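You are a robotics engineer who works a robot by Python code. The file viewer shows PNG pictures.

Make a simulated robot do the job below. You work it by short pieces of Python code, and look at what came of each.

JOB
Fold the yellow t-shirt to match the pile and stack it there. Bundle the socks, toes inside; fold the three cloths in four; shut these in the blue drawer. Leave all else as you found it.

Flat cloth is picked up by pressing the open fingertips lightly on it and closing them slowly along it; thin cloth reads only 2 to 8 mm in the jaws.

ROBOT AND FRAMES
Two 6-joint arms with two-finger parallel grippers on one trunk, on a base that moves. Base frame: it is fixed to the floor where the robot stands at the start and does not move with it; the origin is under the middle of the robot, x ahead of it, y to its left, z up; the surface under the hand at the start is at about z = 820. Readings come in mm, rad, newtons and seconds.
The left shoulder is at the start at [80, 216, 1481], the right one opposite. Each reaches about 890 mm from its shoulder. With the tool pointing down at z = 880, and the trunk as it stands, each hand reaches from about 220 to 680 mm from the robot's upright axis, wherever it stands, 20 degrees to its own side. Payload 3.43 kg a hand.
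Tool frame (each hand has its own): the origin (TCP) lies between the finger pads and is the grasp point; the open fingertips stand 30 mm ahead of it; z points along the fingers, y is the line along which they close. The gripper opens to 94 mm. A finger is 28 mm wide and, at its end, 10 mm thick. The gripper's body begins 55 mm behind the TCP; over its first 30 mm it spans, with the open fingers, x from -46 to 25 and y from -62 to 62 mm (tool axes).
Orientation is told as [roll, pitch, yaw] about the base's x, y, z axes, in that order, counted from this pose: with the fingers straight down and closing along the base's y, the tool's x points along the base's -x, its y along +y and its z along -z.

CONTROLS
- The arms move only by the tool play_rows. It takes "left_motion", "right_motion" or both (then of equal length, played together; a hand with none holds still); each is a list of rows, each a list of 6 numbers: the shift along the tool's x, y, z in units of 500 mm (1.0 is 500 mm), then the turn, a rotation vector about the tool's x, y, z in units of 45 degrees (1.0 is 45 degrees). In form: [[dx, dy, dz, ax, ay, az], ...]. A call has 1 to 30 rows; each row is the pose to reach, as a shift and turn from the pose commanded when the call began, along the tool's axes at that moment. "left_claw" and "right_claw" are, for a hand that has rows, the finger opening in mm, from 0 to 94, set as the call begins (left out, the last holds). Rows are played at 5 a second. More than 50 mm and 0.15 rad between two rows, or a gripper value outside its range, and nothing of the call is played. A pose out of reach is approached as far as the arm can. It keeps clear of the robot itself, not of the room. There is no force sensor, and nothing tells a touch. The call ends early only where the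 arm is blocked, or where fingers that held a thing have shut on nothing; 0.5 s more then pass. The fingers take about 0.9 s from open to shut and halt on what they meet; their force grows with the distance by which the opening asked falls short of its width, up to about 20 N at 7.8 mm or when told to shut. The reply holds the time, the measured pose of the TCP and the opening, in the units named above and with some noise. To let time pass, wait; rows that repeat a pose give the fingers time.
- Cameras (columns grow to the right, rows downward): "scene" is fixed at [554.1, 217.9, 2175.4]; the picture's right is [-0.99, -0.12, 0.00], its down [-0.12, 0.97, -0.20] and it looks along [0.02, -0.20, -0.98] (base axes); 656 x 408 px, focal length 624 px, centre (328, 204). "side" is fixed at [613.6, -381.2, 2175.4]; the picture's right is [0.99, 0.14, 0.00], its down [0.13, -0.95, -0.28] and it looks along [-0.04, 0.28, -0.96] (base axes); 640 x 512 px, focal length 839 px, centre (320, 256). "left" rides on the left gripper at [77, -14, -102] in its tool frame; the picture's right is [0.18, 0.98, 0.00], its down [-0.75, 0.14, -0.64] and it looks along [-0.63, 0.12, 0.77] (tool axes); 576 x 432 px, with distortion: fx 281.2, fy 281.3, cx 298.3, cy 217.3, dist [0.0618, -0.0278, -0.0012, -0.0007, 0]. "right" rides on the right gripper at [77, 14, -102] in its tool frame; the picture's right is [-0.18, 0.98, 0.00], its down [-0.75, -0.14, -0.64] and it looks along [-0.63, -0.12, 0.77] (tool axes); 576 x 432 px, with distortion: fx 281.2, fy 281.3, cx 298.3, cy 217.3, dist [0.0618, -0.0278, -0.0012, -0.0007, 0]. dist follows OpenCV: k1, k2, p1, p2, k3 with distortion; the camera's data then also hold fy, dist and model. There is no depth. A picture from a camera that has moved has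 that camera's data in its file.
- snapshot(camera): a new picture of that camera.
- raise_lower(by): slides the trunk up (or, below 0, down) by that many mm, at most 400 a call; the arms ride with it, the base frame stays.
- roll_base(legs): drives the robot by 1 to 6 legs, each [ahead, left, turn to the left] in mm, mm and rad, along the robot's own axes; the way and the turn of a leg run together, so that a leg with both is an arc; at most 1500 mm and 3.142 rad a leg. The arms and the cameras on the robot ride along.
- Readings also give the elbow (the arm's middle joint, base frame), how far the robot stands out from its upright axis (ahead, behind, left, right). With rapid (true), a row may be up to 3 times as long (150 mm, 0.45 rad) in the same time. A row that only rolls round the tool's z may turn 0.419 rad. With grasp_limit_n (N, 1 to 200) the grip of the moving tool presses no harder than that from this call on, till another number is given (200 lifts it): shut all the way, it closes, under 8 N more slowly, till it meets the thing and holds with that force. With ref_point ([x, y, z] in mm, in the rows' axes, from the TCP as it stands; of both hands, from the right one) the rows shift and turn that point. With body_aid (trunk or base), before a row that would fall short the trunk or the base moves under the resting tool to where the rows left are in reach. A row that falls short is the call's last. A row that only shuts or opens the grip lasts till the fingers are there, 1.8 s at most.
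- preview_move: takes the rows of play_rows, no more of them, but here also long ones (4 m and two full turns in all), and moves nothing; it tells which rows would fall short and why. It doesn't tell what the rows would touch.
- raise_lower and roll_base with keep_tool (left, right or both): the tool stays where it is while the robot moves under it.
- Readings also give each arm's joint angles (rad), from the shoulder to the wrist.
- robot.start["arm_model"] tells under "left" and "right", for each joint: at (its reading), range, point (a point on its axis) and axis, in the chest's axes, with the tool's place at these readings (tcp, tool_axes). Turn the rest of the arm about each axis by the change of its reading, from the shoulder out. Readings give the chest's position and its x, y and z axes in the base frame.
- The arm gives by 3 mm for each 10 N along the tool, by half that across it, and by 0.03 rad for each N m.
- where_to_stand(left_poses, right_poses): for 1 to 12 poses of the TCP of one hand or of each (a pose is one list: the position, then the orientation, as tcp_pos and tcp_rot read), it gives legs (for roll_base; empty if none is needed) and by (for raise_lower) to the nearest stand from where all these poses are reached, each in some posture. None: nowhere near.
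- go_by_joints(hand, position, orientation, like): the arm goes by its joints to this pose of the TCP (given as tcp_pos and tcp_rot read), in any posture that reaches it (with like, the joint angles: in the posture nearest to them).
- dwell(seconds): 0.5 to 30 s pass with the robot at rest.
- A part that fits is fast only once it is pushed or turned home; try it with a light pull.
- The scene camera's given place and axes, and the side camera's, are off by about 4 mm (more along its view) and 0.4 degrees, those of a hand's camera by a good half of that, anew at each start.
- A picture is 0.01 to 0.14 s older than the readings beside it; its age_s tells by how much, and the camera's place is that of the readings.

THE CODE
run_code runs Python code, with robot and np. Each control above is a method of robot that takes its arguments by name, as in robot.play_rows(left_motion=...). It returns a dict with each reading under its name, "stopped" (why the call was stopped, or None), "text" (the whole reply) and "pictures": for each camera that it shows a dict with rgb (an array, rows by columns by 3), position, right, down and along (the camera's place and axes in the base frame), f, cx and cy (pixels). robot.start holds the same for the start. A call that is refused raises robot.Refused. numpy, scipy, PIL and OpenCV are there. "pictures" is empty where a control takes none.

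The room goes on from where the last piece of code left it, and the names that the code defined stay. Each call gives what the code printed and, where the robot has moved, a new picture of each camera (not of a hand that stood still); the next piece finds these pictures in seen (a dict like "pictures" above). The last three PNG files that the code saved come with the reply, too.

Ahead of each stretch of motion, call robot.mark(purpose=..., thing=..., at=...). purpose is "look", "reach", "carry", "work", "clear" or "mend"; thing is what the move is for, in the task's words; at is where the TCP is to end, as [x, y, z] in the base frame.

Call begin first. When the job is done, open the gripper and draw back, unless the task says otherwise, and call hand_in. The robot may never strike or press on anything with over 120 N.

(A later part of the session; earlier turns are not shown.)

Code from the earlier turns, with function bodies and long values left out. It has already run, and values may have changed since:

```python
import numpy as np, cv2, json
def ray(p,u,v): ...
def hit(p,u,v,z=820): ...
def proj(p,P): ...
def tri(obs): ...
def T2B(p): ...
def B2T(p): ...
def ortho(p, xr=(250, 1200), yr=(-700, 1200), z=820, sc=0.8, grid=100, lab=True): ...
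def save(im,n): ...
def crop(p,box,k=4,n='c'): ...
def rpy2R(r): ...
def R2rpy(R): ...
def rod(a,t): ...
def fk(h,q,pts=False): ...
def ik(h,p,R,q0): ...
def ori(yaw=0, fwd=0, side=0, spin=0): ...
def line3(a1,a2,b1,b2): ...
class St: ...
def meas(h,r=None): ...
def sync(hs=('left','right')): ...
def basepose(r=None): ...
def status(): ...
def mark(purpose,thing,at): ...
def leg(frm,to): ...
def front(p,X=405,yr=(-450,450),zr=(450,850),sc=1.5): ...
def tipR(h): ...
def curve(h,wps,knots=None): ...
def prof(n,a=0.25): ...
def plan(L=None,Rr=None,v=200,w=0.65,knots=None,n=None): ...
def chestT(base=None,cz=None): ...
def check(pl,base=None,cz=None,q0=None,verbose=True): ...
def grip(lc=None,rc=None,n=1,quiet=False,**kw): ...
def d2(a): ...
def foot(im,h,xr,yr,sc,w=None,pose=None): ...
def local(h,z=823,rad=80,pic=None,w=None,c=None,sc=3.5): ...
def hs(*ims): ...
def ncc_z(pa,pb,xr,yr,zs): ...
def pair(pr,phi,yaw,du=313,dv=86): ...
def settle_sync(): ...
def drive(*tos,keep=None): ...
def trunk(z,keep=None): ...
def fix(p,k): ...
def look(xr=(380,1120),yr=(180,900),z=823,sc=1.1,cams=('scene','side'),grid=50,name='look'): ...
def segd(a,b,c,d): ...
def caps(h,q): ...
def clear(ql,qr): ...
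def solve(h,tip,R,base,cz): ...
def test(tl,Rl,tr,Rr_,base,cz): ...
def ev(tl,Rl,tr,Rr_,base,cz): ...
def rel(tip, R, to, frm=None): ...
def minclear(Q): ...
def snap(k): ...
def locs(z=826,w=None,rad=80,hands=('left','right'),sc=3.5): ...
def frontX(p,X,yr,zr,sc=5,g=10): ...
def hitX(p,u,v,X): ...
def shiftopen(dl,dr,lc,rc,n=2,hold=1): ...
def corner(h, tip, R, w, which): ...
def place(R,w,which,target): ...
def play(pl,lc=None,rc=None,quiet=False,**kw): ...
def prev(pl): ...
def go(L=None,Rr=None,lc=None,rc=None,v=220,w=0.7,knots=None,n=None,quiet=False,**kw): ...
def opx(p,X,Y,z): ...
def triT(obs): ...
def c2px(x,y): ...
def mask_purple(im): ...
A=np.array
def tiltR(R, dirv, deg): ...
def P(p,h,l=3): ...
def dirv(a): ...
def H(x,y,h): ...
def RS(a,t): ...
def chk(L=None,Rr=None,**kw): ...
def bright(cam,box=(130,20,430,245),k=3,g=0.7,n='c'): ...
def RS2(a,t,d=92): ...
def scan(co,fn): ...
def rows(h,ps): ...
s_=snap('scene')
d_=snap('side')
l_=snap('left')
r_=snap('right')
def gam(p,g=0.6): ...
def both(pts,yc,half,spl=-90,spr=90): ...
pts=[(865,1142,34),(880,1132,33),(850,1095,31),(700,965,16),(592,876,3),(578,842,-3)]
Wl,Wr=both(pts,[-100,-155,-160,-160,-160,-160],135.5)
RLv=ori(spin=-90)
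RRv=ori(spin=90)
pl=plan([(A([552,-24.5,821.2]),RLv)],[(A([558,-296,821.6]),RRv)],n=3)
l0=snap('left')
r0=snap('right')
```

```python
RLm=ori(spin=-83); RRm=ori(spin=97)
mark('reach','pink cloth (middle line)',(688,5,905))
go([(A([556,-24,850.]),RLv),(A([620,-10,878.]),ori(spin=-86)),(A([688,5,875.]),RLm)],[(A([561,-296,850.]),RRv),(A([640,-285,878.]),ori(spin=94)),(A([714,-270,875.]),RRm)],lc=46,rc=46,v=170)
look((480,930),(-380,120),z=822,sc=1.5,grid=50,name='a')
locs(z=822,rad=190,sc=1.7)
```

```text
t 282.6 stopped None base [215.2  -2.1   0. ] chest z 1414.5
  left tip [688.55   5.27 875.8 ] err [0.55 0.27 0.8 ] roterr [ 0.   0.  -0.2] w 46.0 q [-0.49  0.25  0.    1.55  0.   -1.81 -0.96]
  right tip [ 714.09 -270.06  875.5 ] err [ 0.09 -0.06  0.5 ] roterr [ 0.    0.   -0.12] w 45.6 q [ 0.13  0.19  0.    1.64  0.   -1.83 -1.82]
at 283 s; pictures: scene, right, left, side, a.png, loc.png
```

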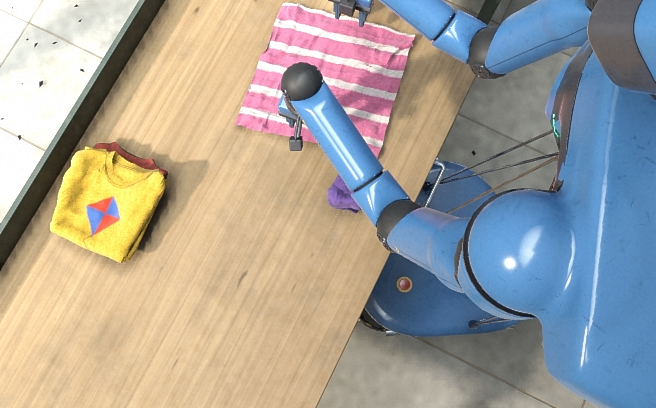

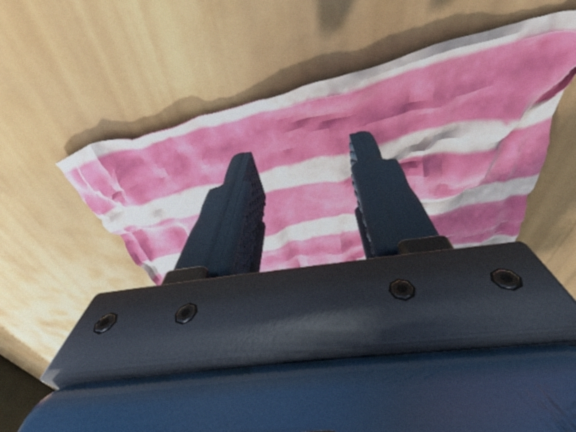

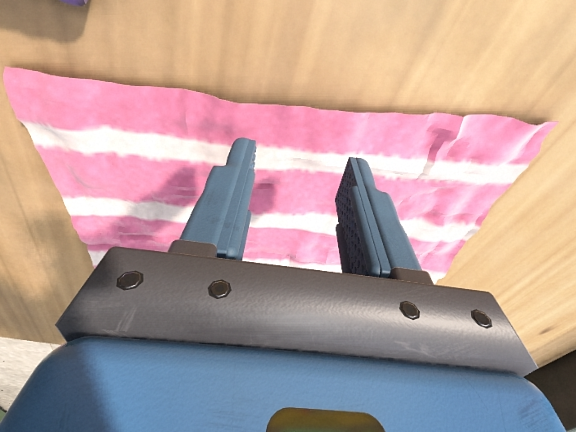

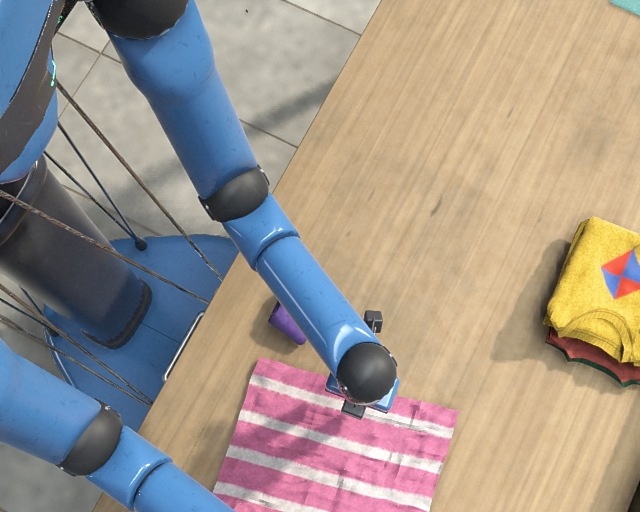

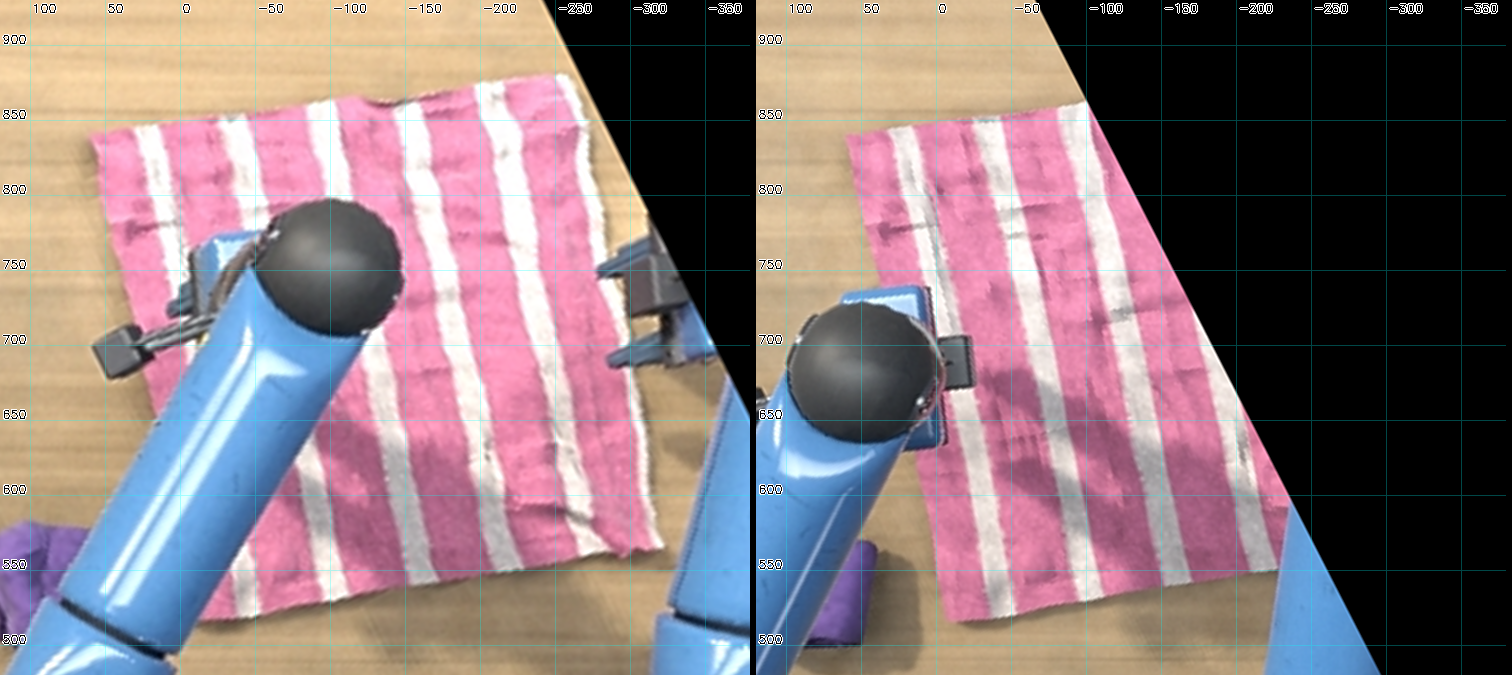

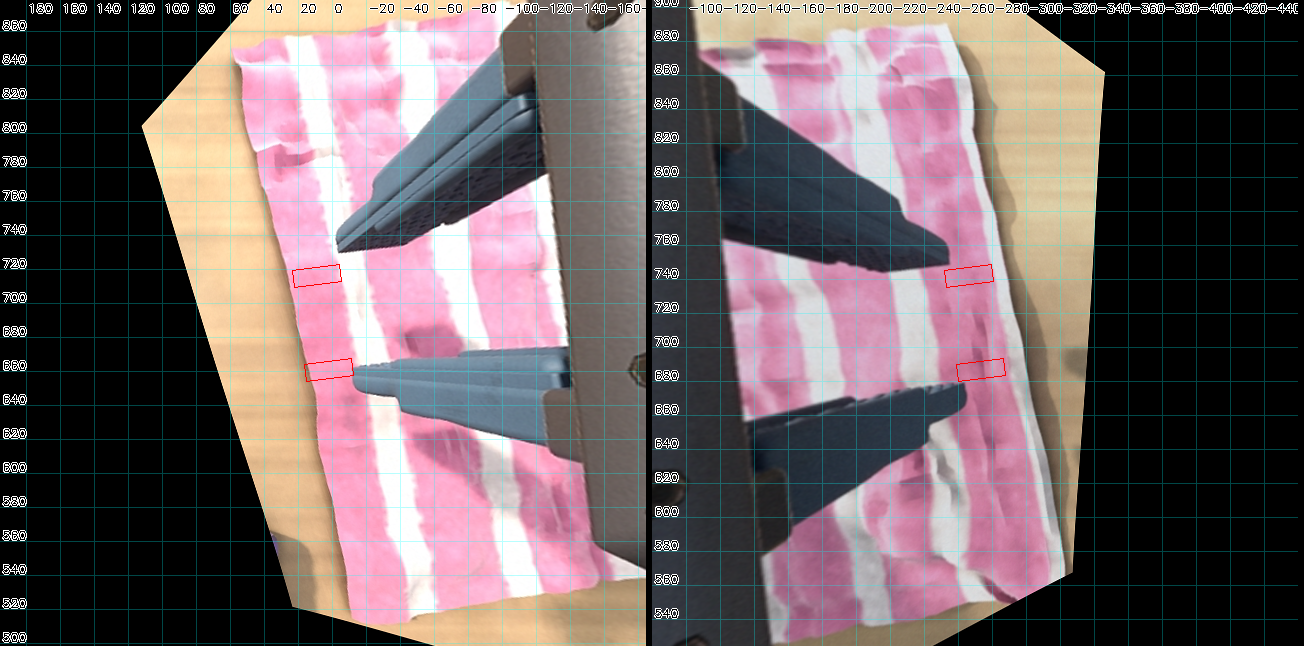

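```python
RLm=ori(spin=-81); RRm=ori(spin=99)
ML=A([682,3,820.1]); MR=A([718.5,-264,820.1])
mark('reach','pink cloth (middle line)',ML+A([0,0,30]))
go([(ML+A([0,0,18]),RLm),(ML,RLm)],[(MR+A([0,0,18]),RRm),(MR,RRm)],v=90)
grip(0,0,grasp_limit_n=7.5)
```

```text
t 283.9 stopped None base [215.2  -2.1   0. ] chest z 1414.7
  left tip [682.61   2.5  821.8 ] err [ 0.56 -0.57  1.7 ] roterr [ 0.13 -0.1  -0.03] w 46.0 q [-0.5   0.24  0.    1.41 -0.   -1.64 -0.91]
  right tip [ 717.72 -263.61  821.4 ] err [-0.84  0.38  1.3 ] roterr [ 0.02 -0.11 -0.17] w 45.6 q [ 0.11  0.19  0.    1.47  0.   -1.66 -1.83]
t 287.7 stopped None base [215.2  -2.1   0. ] chest z 1414.5
  left tip [682.51   2.61 821.9 ] err [ 0.39 -0.41  1.8 ] roterr [ 0.04 -0.23 -0.02] w 2.4 q [-0.5   0.23  0.    1.41 -0.   -1.64 -0.91]
  right tip [ 717.86 -264.05  821.4 ] err [-0.71  0.    1.3 ] roterr [-0.1  -0.13 -0.17] w 2.4 q [ 0.11  0.18  0.    1.47 -0.   -1.66 -1.83]
at 288 s; pictures: scene, right, left, side
```

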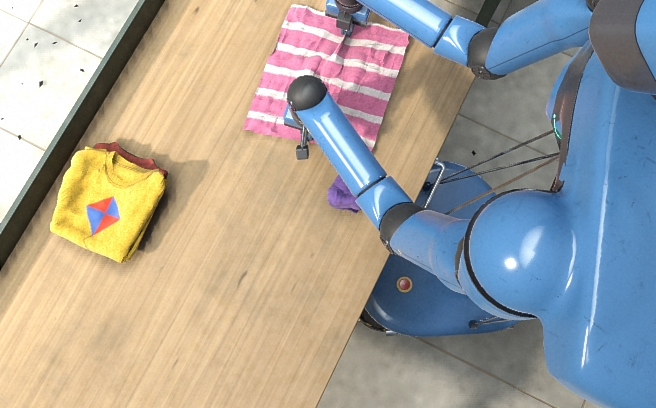

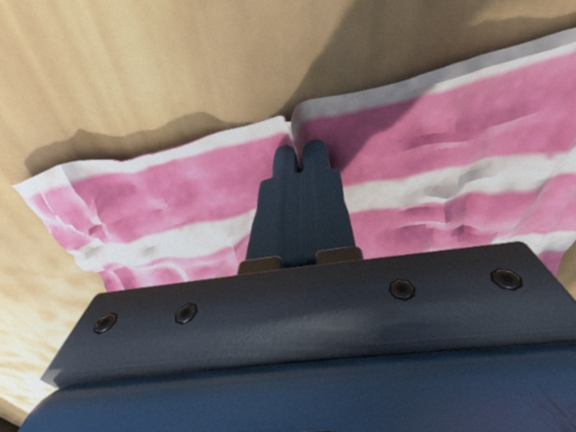

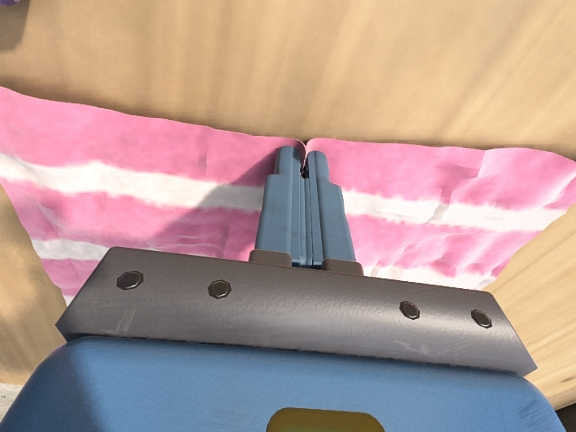

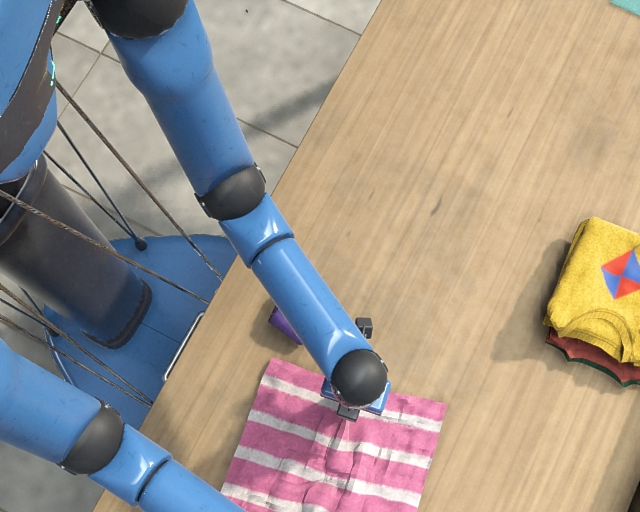

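```python
def pair(c,z,a,half,tilt,splay=0,sl=-90,sr=90):
    c3=A([c[0],c[1],z],float); e=dirv(a+90)
    Rl_=tiltR(tiltR(ori(spin=a+sl),e,splay),dirv(a),-tilt)
    Rr_=tiltR(tiltR(ori(spin=a+sr),e,-splay),dirv(a),-tilt)
    return (c3+e*half,Rl_),(c3-e*half,Rr_)
def pairs(lst,**kw):
    pp=[pair(*x,**kw) for x in lst]; return [x[0] for x in pp],[x[1] for x in pp]
up=[((700,-130.5),860,8.5,135.5,2),((702,-130),940,9,136.5,9),((725,-112),992,17,136.5,15),((800,-36),995,50,136.5,18)]
dn=[((790,-48),972,50,136.5,19),((728,-122),880,50,136.5,27),((690,-167),834,50,136.5,30)]
Wl,Wr=pairs(up+dn)
if chk(Wl,Wr,v=150):
    Wl,Wr=pairs(up)
    mark('work','pink cloth (first fold)',Wl[-1][0]+A([0,0,30]))
    go(Wl,Wr,lc=0,rc=0,v=140,grasp_limit_n=200)
```

```text
left n 33 maxerr 12.2 bad [12, 13, 14, 15, 16, 17, 18, 19] 
   qmin [-1.06  0.17  0.    1.34 -0.5  -2.01 -0.92] qmax [-0.5   0.24  0.    1.96 -0.   -1.65  0.31] maxstep 0.07
right n 33 maxerr 0.0 bad [] 
   qmin [-0.07  0.16  0.    1.24  0.   -1.93 -2.78] qmax [ 0.29  0.65  0.    1.92  0.49 -1.38 -1.83] maxstep 0.10
False (32, (np.float64(17.567038368938753), 'wrist', 'fore'))
at 288 s; pictures: none, as the robot has not moved
```

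```python
def pair(c,z,a,half,tilt,spl=0,spr=0,sl=-90,sr=90):
    c3=A([c[0],c[1],z],float); e=dirv(a+90)
    Rl_=tiltR(tiltR(ori(spin=a+sl),e,spl),dirv(a),-tilt)
    Rr_=tiltR(tiltR(ori(spin=a+sr),e,-spr),dirv(a),-tilt)
    return (c3+e*half,Rl_),(c3-e*half,Rr_)
up=[((700,-130.5),860,8.5,135.5,2),((702,-130),940,9,136.5,10,3),((735,-105),992,17,136.5,17,7),((835,-5),995,42,136.5,22,11)]
dn=[((823,-16),972,42,136.5,21,10),((755,-78),880,42,136.5,25,7),((712,-117),833,42,136.5,27,5)]
Wl,Wr=pairs(up+dn)
chk(Wl,Wr,v=150)
print(prev(plan(Wl,Wr,v=150)))
```

```text
left n 34 maxerr 0.0 bad [] 
   qmin [-0.89  0.02  0.    1.41 -0.47 -1.9  -0.92] qmax [-0.38  0.23  0.    2.03 -0.   -1.58  0.01] maxstep 0.07
right n 34 maxerr 0.0 bad [] 
   qmin [-0.09  0.15  0.    1.2   0.   -1.9  -2.51] qmax [ 0.17  0.67  0.    1.92  0.38 -1.31 -1.83] maxstep 0.10
True (33, (np.float64(90.1224087547728), 'wrist', 'fore'))
True
at 288 s; pictures: scene, side
```

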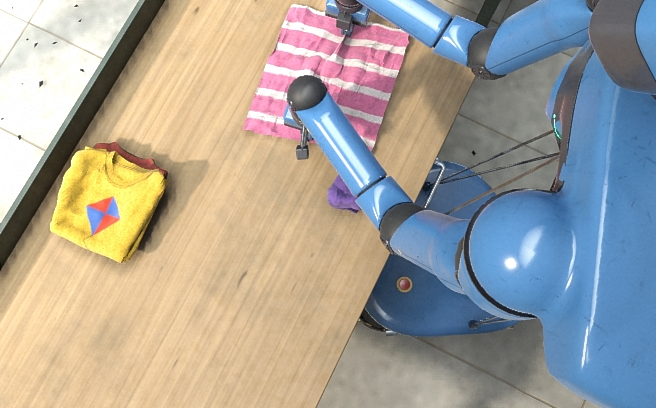

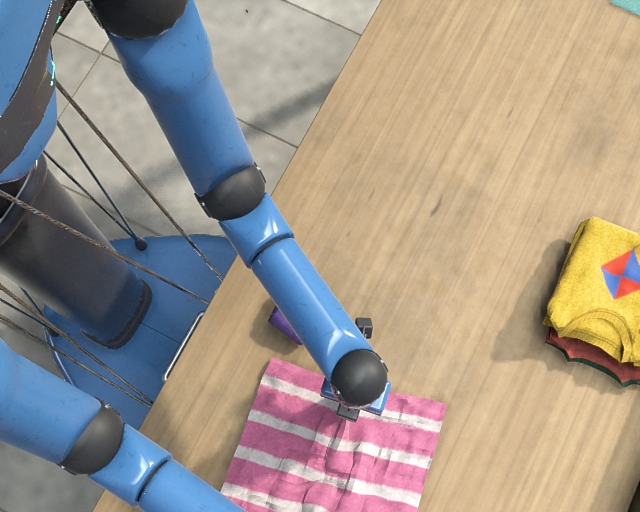

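```python
bp=basepose()
for spl,spr in [(0,0),(0,15),(0,25),(10,15),(10,25),(-10,30)]:
    (tl,Rl_),(tr,Rr_)=pair((756,-78),824,-48,61,0,spl,spr)
    print(spl,spr,ev(tl,Rl_,tr,Rr_,bp,1414))
```

```text
0 0 (np.float64(4.520908543267653e-13), np.float64(20.514110818516684), array([-0.46,  0.7 ,  0.  ,  0.66,  0.  , -1.36, -1.95]), array([-0.23,  0.2 ,  0.  ,  1.47,  0.  , -1.66, -0.5 ]))
0 15 (np.float64(4.520908543267653e-13), np.float64(56.22513655008811), array([-0.46,  0.7 ,  0.  ,  0.66,  0.  , -1.36, -1.95]), array([-0.16,  0.05,  0.  ,  1.63,  0.14, -1.46, -0.58]))
0 25 (np.float64(4.520908543267653e-13), np.float64(73.28969548532734), array([-0.46,  0.7 ,  0.  ,  0.66,  0.  , -1.36, -1.95]), array([-0.09, -0.04,  0.  ,  1.68,  0.26, -1.3 , -0.67]))
10 15 (np.float64(2.6987524246630595e-13), np.float64(73.74304147006762), array([-0.39,  0.87,  0.  ,  0.31,  0.17, -1.26, -2.07]), array([-0.16,  0.05,  0.  ,  1.63,  0.14, -1.46, -0.58]))
10 25 (np.float64(2.6987524246630595e-13), np.float64(88.9819103443746), array([-0.39,  0.87,  0.  ,  0.31,  0.17, -1.26, -2.07]), array([-0.09, -0.04,  0.  ,  1.68,  0.26, -1.3 , -0.67]))
-10 30 (np.float64(2.7569263313474674e-13), np.float64(62.99999034733287), array([-0.53,  0.63,  0.  ,  0.77, -0.17, -1.36, -1.85]), array([-0.06, -0.07,  0.  ,  1.69,  0.34, -1.21, -0.73]))
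at 288 s; pictures: none, as the robot has not moved
```

```python
Wl,Wr=pairs(up)
mark('work','pink cloth (first fold)',Wl[-1][0]+A([0,0,30]))
go(Wl,Wr,lc=0,rc=0,v=140,grasp_limit_n=200)
```

```text
t 291.9 stopped None base [215.2  -2.1   0. ] chest z 1414.5
  left tip [743.98  96.39 994.67] err [ 0.41 -0.12 -0.3 ] roterr [0.08 0.17 0.17] w 2.4 q [-0.38  0.17  0.    2.   -0.26 -1.81 -0.59]
  right tip [ 926.68 -105.98  995.72] err [0.23 0.46 0.68] roterr [ 0.03 -0.21 -0.11] w 2.4 q [-0.09  0.66  0.    1.22  0.23 -1.57 -2.17]
at 292 s; pictures: scene, right, left, side
```

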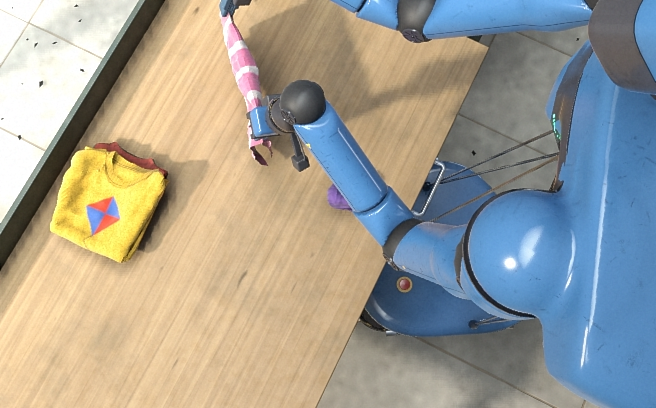

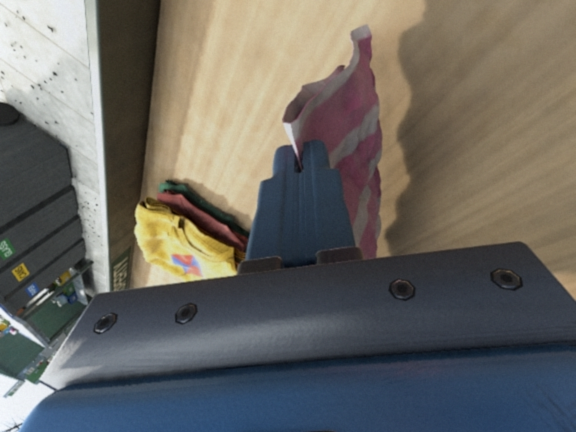

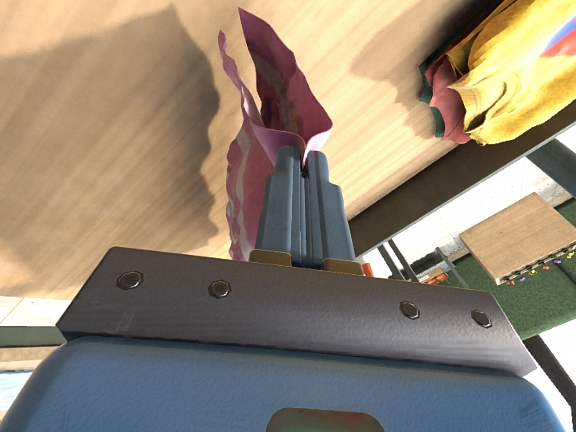

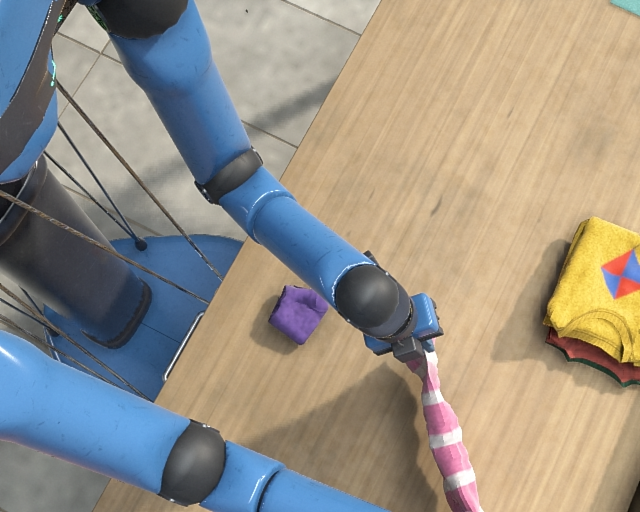

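```python
dn=[((815,-23),972,42,136.5,22,10),((745,-86),885,42,136.5,25,7),((702,-125),833,42,136.5,27,5)]
Wl,Wr=pairs(dn)
if chk(Wl,Wr,v=130):
    mark('work','pink cloth (first fold)',Wl[-1][0]+A([0,0,27]))
    go(Wl,Wr,v=130)
    look((540,1020),(-330,170),z=824,sc=1.4,grid=50,name='a')
```

```text
left n 12 maxerr 0.0 bad [] 
   qmin [-0.92  0.02  0.    1.62 -0.48 -1.79 -0.58] qmax [-0.4   0.16  0.    1.99 -0.26 -1.59  0.04] maxstep 0.07
right n 12 maxerr 0.0 bad [] 
   qmin [-0.09  0.2   0.    1.22  0.23 -1.56 -2.53] qmax [ 0.19  0.65  0.    1.42  0.38 -1.33 -2.18] maxstep 0.05
True (11, (np.float64(85.0043595031407), 'wrist', 'fore'))
t 295.2 stopped None base [215.2  -2.1   0. ] chest z 1414.5
  left tip [610.85 -23.99 833.19] err [ 0.26 -0.23  0.27] roterr [-0.44  0.14  0.04] w 2.4 q [-0.92  0.03  0.    1.62 -0.47 -1.59  0.04]
  right tip [ 793.27 -226.72  833.84] err [-0.1  -0.16  0.87] roterr [-0.17  0.02 -0.23] w 2.4 q [ 0.19  0.19  0.    1.43  0.38 -1.33 -2.52]
at 295 s; pictures: scene, right, left, side, a.png
```

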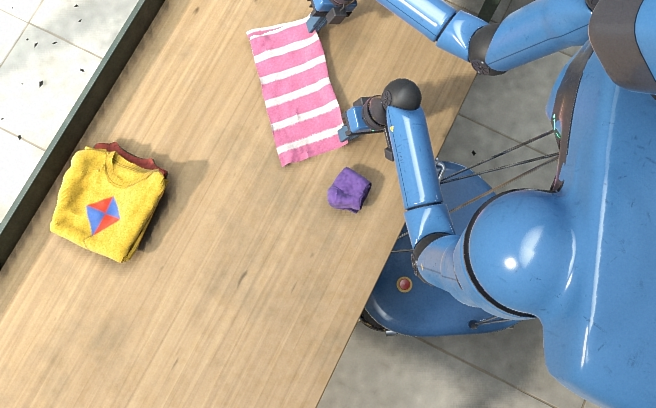

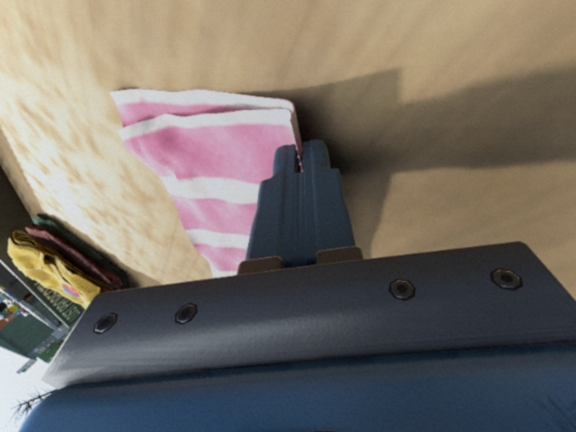

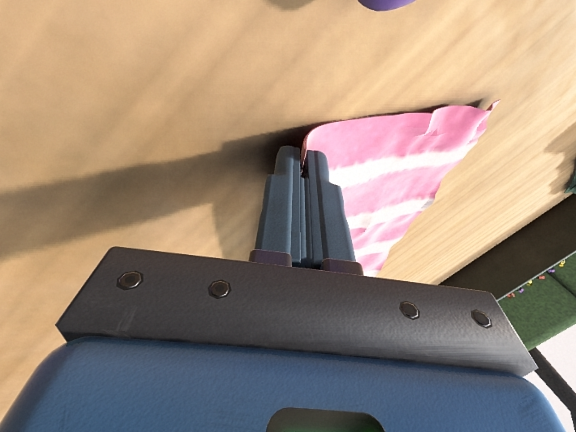

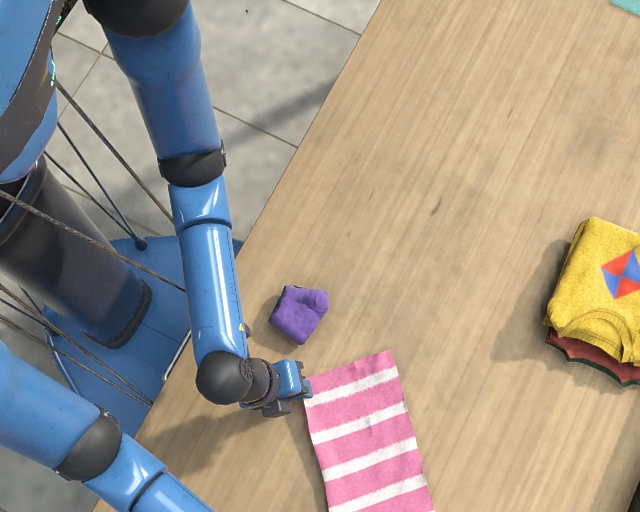

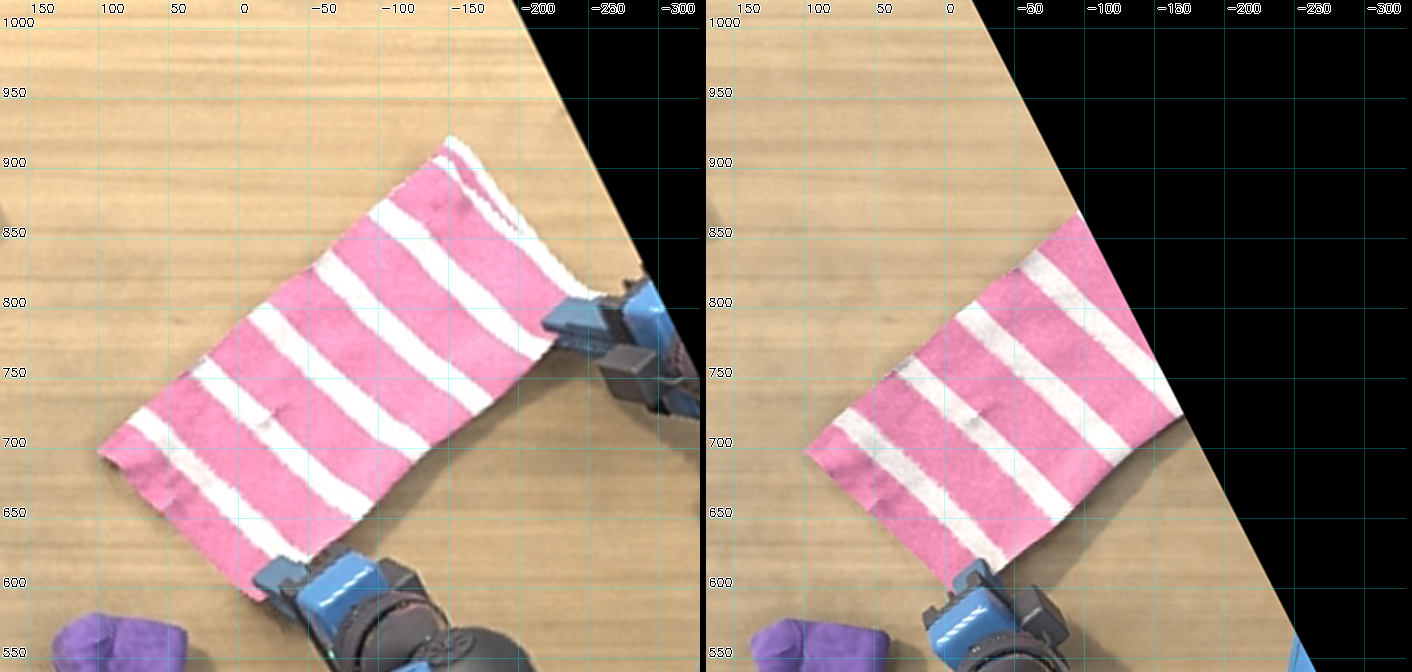

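```python
mark('clear','pink cloth',(600,-35,900))
Wl,Wr=pairs([((701,-126),834,42,136.5,27,5)])
play(plan(Wl,Wr,n=1),lc=24,rc=24)
Wl,Wr=pairs([((689,-137),862,42,136.5,22,5)])
(tl2,Rl2),(tr2,Rr2)=pair((748,-81),872,-48,63.5,0,0,12)
Wl+=[(A([690,-10,890.]),ori(spin=-90,fwd=10)),(tl2,Rl2)]
Wr+=[(A([735,-200,890.]),ori(spin=88,fwd=14)),(tr2,Rr2)]
if chk(Wl,Wr,v=170):
    mark('reach','pink cloth (middle of the half)',tl2+A([0,0,30]))
    go(Wl,Wr,v=170)
    locs(z=824,rad=190,sc=1.7)
    look((540,1020),(-330,170),z=824,sc=1.4,grid=50,name='a')
```

```text
t 296.1 stopped None base [215.2  -2.1   0. ] chest z 1414.5
  left tip [610.29 -25.16 834.25] err [ 0.68 -0.6   0.27] roterr [-0.03  0.11  0.07] w 24.0 q [-0.93  0.03  0.    1.62 -0.47 -1.6   0.04]
  right tip [ 792.68 -226.94  834.23] err [0.34 0.64 0.27] roterr [-0.21  0.06 -0.23] w 24.0 q [ 0.19  0.19  0.    1.43  0.38 -1.34 -2.52]
left n 16 maxerr 0.0 bad [] 
   qmin [-0.93  0.03  0.    0.95 -0.45 -1.71 -1.94] qmax [-0.47  0.63  0.    1.8   0.   -1.57  0.03] maxstep 0.19
right n 16 maxerr 0.0 bad [] 
   qmin [-0.16  0.06  0.    1.46 -0.   -1.69 -2.52] qmax [ 0.19  0.2   0.    1.8   0.36 -1.39 -0.55] maxstep 0.17
True (14, (np.float64(55.70900596007495), 'body', 'body'))
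t 299.6 stopped None base [215.2  -2.1   0. ] chest z 1414.5
  left tip [795.05 -39.08 871.5 ] err [ 0.01 -0.56 -0.5 ] roterr [-0.03  0.29  0.19] w 24.0 q [-0.47  0.62  0.    0.95  0.   -1.58 -1.94]
  right tip [ 700.66 -122.95  872.45] err [-0.15  0.57  0.46] roterr [-0.02  0.02 -0.18] w 24.0 q [-0.17  0.05  0.    1.78  0.11 -1.66 -0.54]
at 300 s; pictures: scene, right, left, side, loc.png, a.png
```

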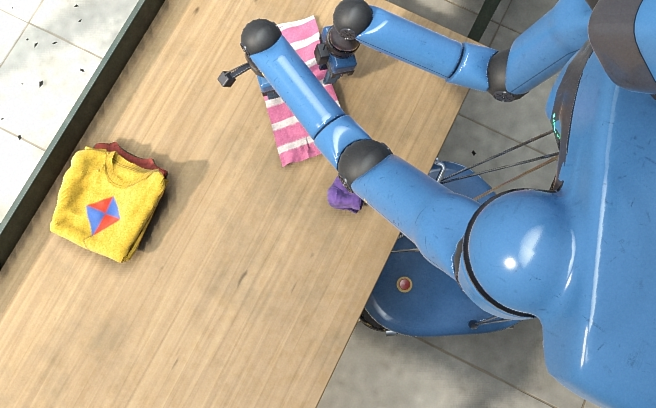

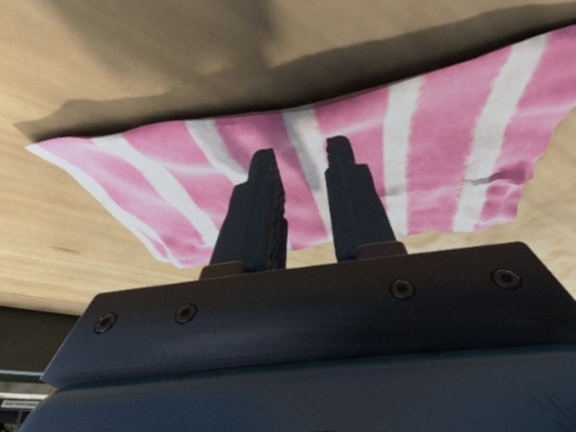

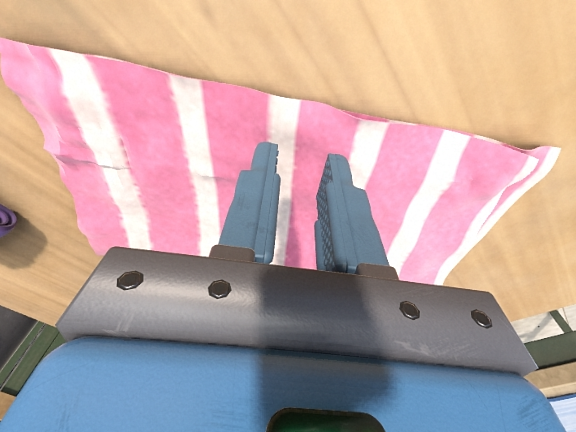

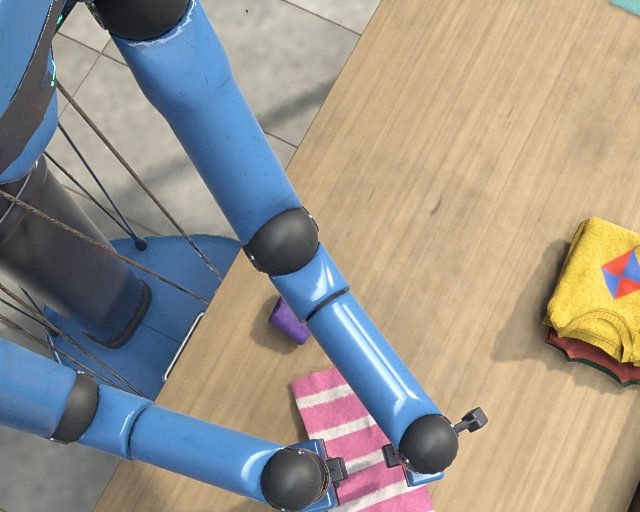

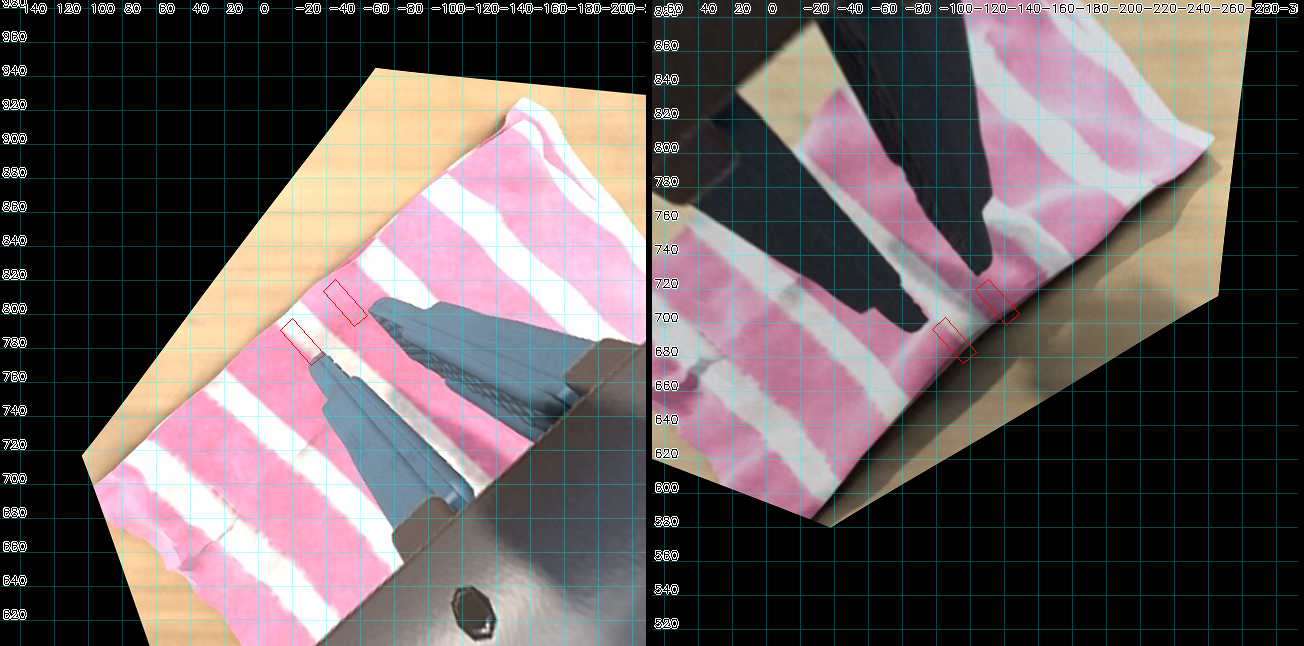

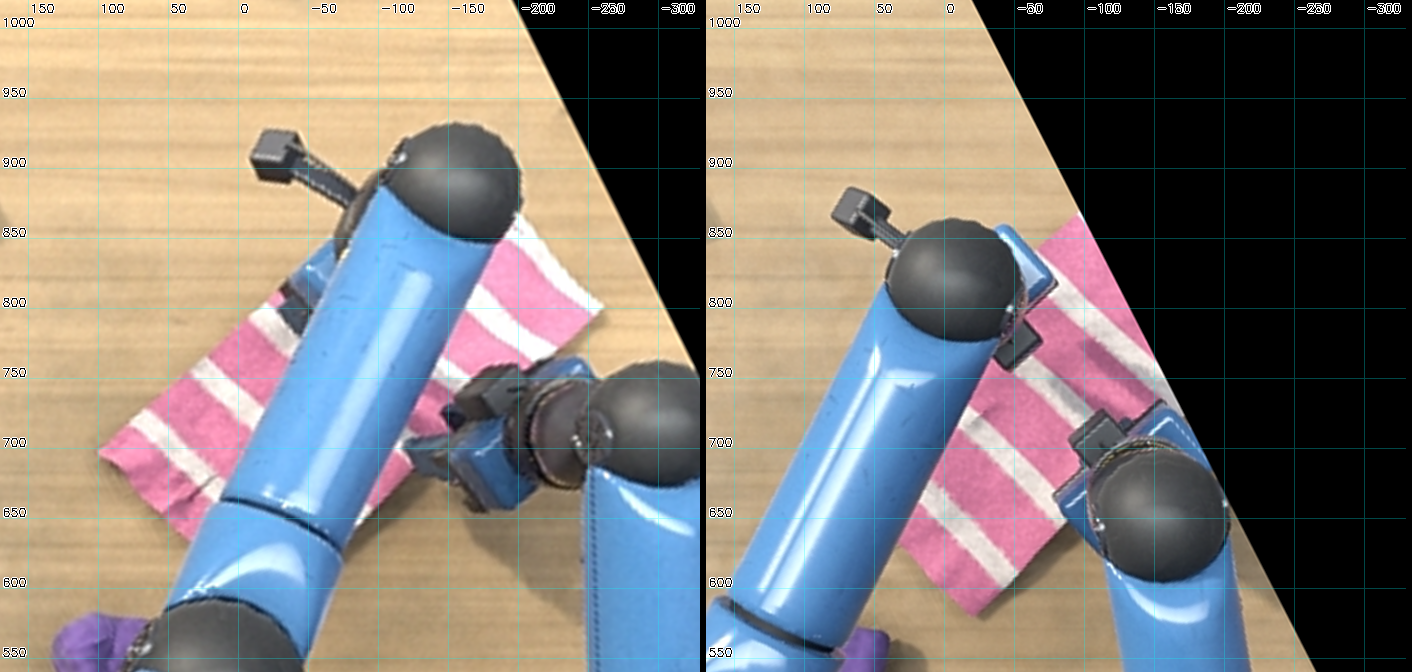

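```python
ML=A([792.2,-35.8,820.9]); MR=A([706.5,-120.5,823.8])
go([(ML+A([0,0,28]),Rl2),(ML,Rl2)],[(MR+A([-2,-2,28]),Rr2),(MR,Rr2)],lc=48,rc=48,v=80)
l0=snap('left'); r0=snap('right')
grip(0,0,grasp_limit_n=7.6)
save(hs(l0['rgb'],r0['rgb']),'two')
```

```text
t 300.9 stopped None base [215.2  -2.1   0. ] chest z 1414.6
  left tip [792.9 -36.3 822.6] err [ 0.75 -0.46  1.7 ] roterr [-0.08  0.09  0.19] w 48.0 q [-0.47  0.65  0.    0.74  0.   -1.4  -1.94]
  right tip [ 706.09 -120.3   824.45] err [-0.41  0.22  0.66] roterr [-0.02  0.02 -0.18] w 48.0 q [-0.17  0.06  0.    1.62  0.11 -1.51 -0.56]
t 304.6 stopped None base [215.2  -2.1   0. ] chest z 1414.6
  left tip [792.67 -36.6  822.5 ] err [ 0.5  -0.65  1.6 ] roterr [-0.28  0.05  0.2 ] w 2.4 q [-0.47  0.65  0.    0.75  0.01 -1.4  -1.94]
  right tip [ 706.28 -120.34  824.78] err [-0.41  0.22  0.96] roterr [-0.07 -0.34 -0.24] w 3.2 q [-0.17  0.06  0.    1.63  0.11 -1.5  -0.56]
at 305 s; pictures: scene, right, left, side, two.png
```

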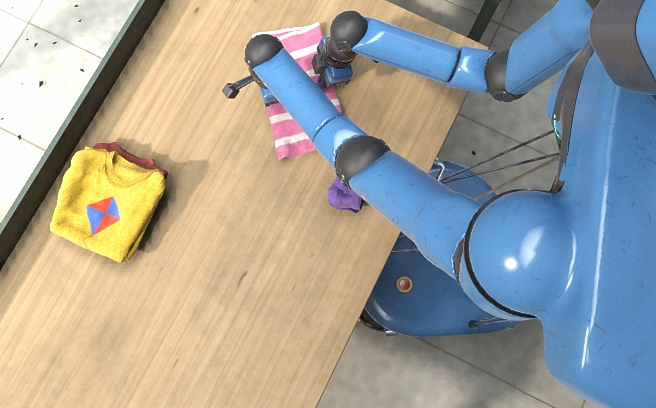

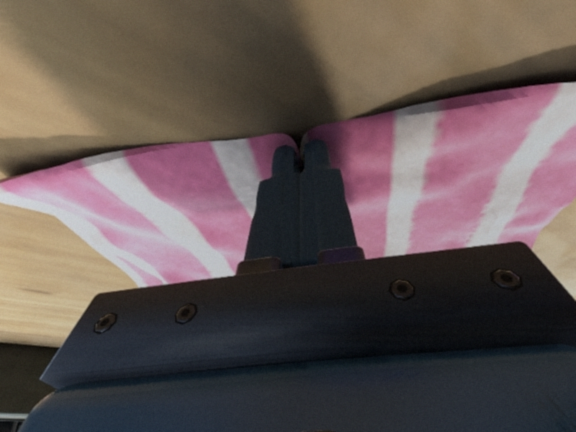

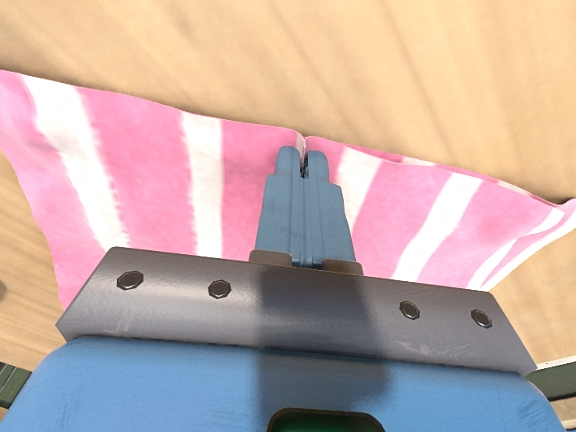

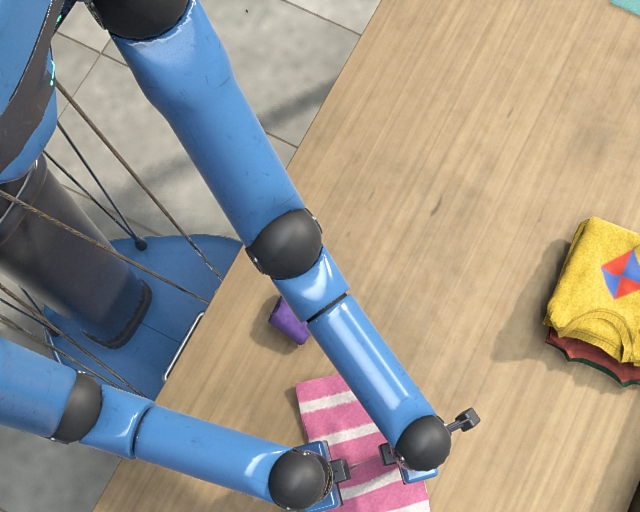

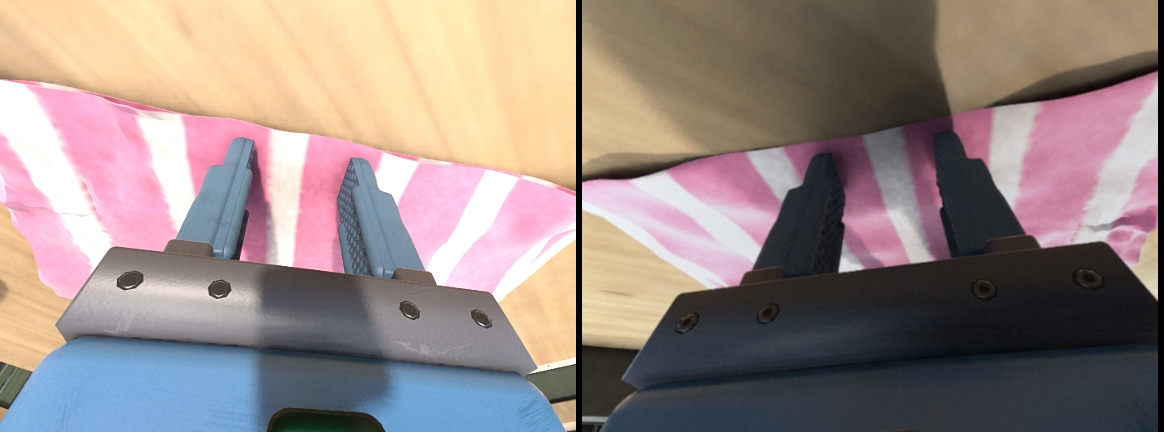

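```python
bright('left',box=(230,100,400,200),k=6,g=1.5,n='c')
bright('right',box=(220,100,390,200),k=6,g=0.5,n='d')
```

```text
at 305 s; pictures: c.png, d.png
```

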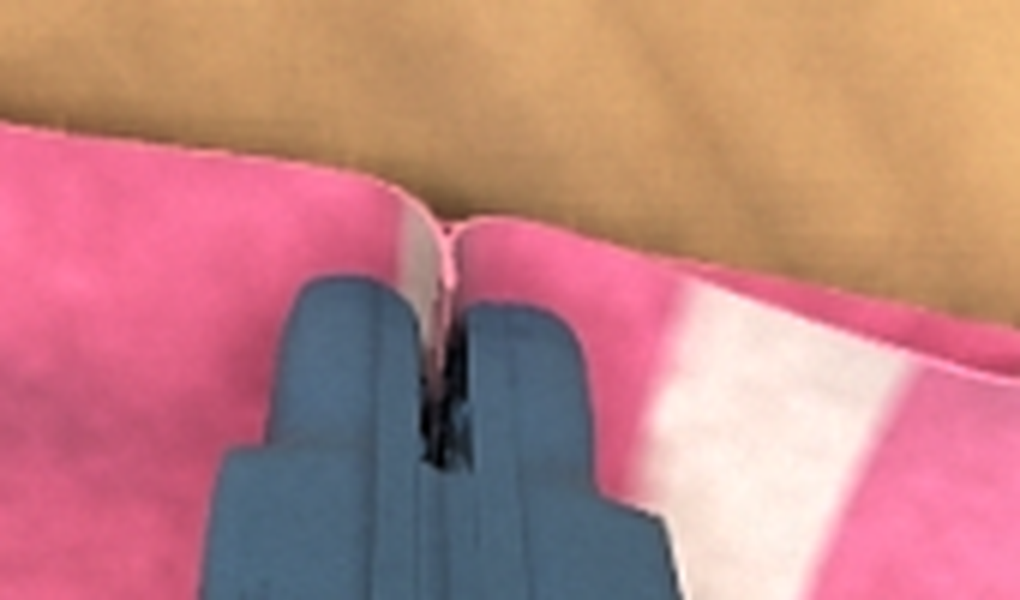

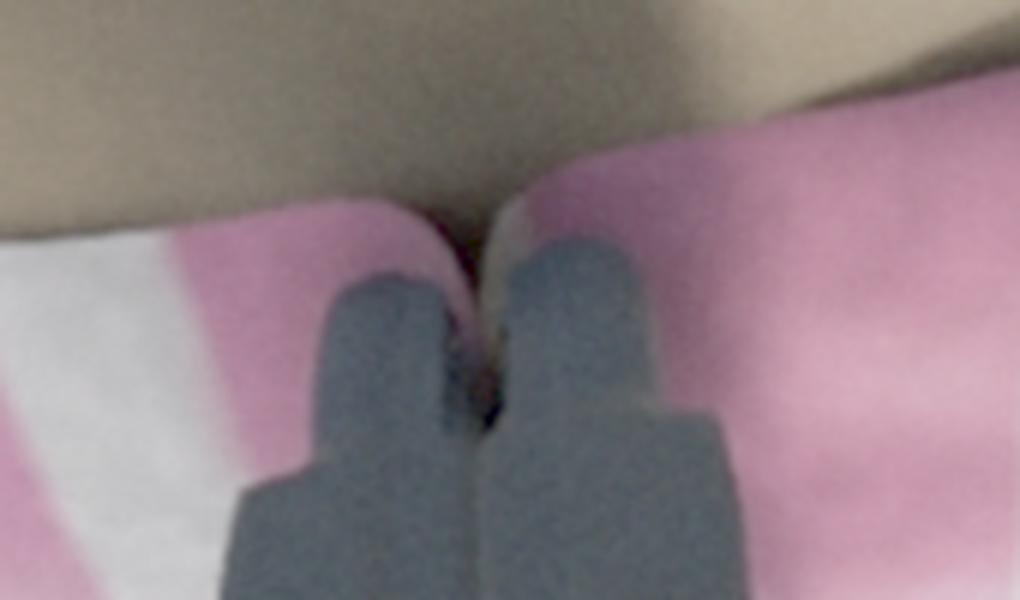

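```python
look((560,960),(-290,130),z=824,sc=1.7,grid=50,name='a')
locs(z=824,rad=190,hands=('left',),sc=2.6)
```

```text
at 305 s; pictures: a.png, loc.png
```

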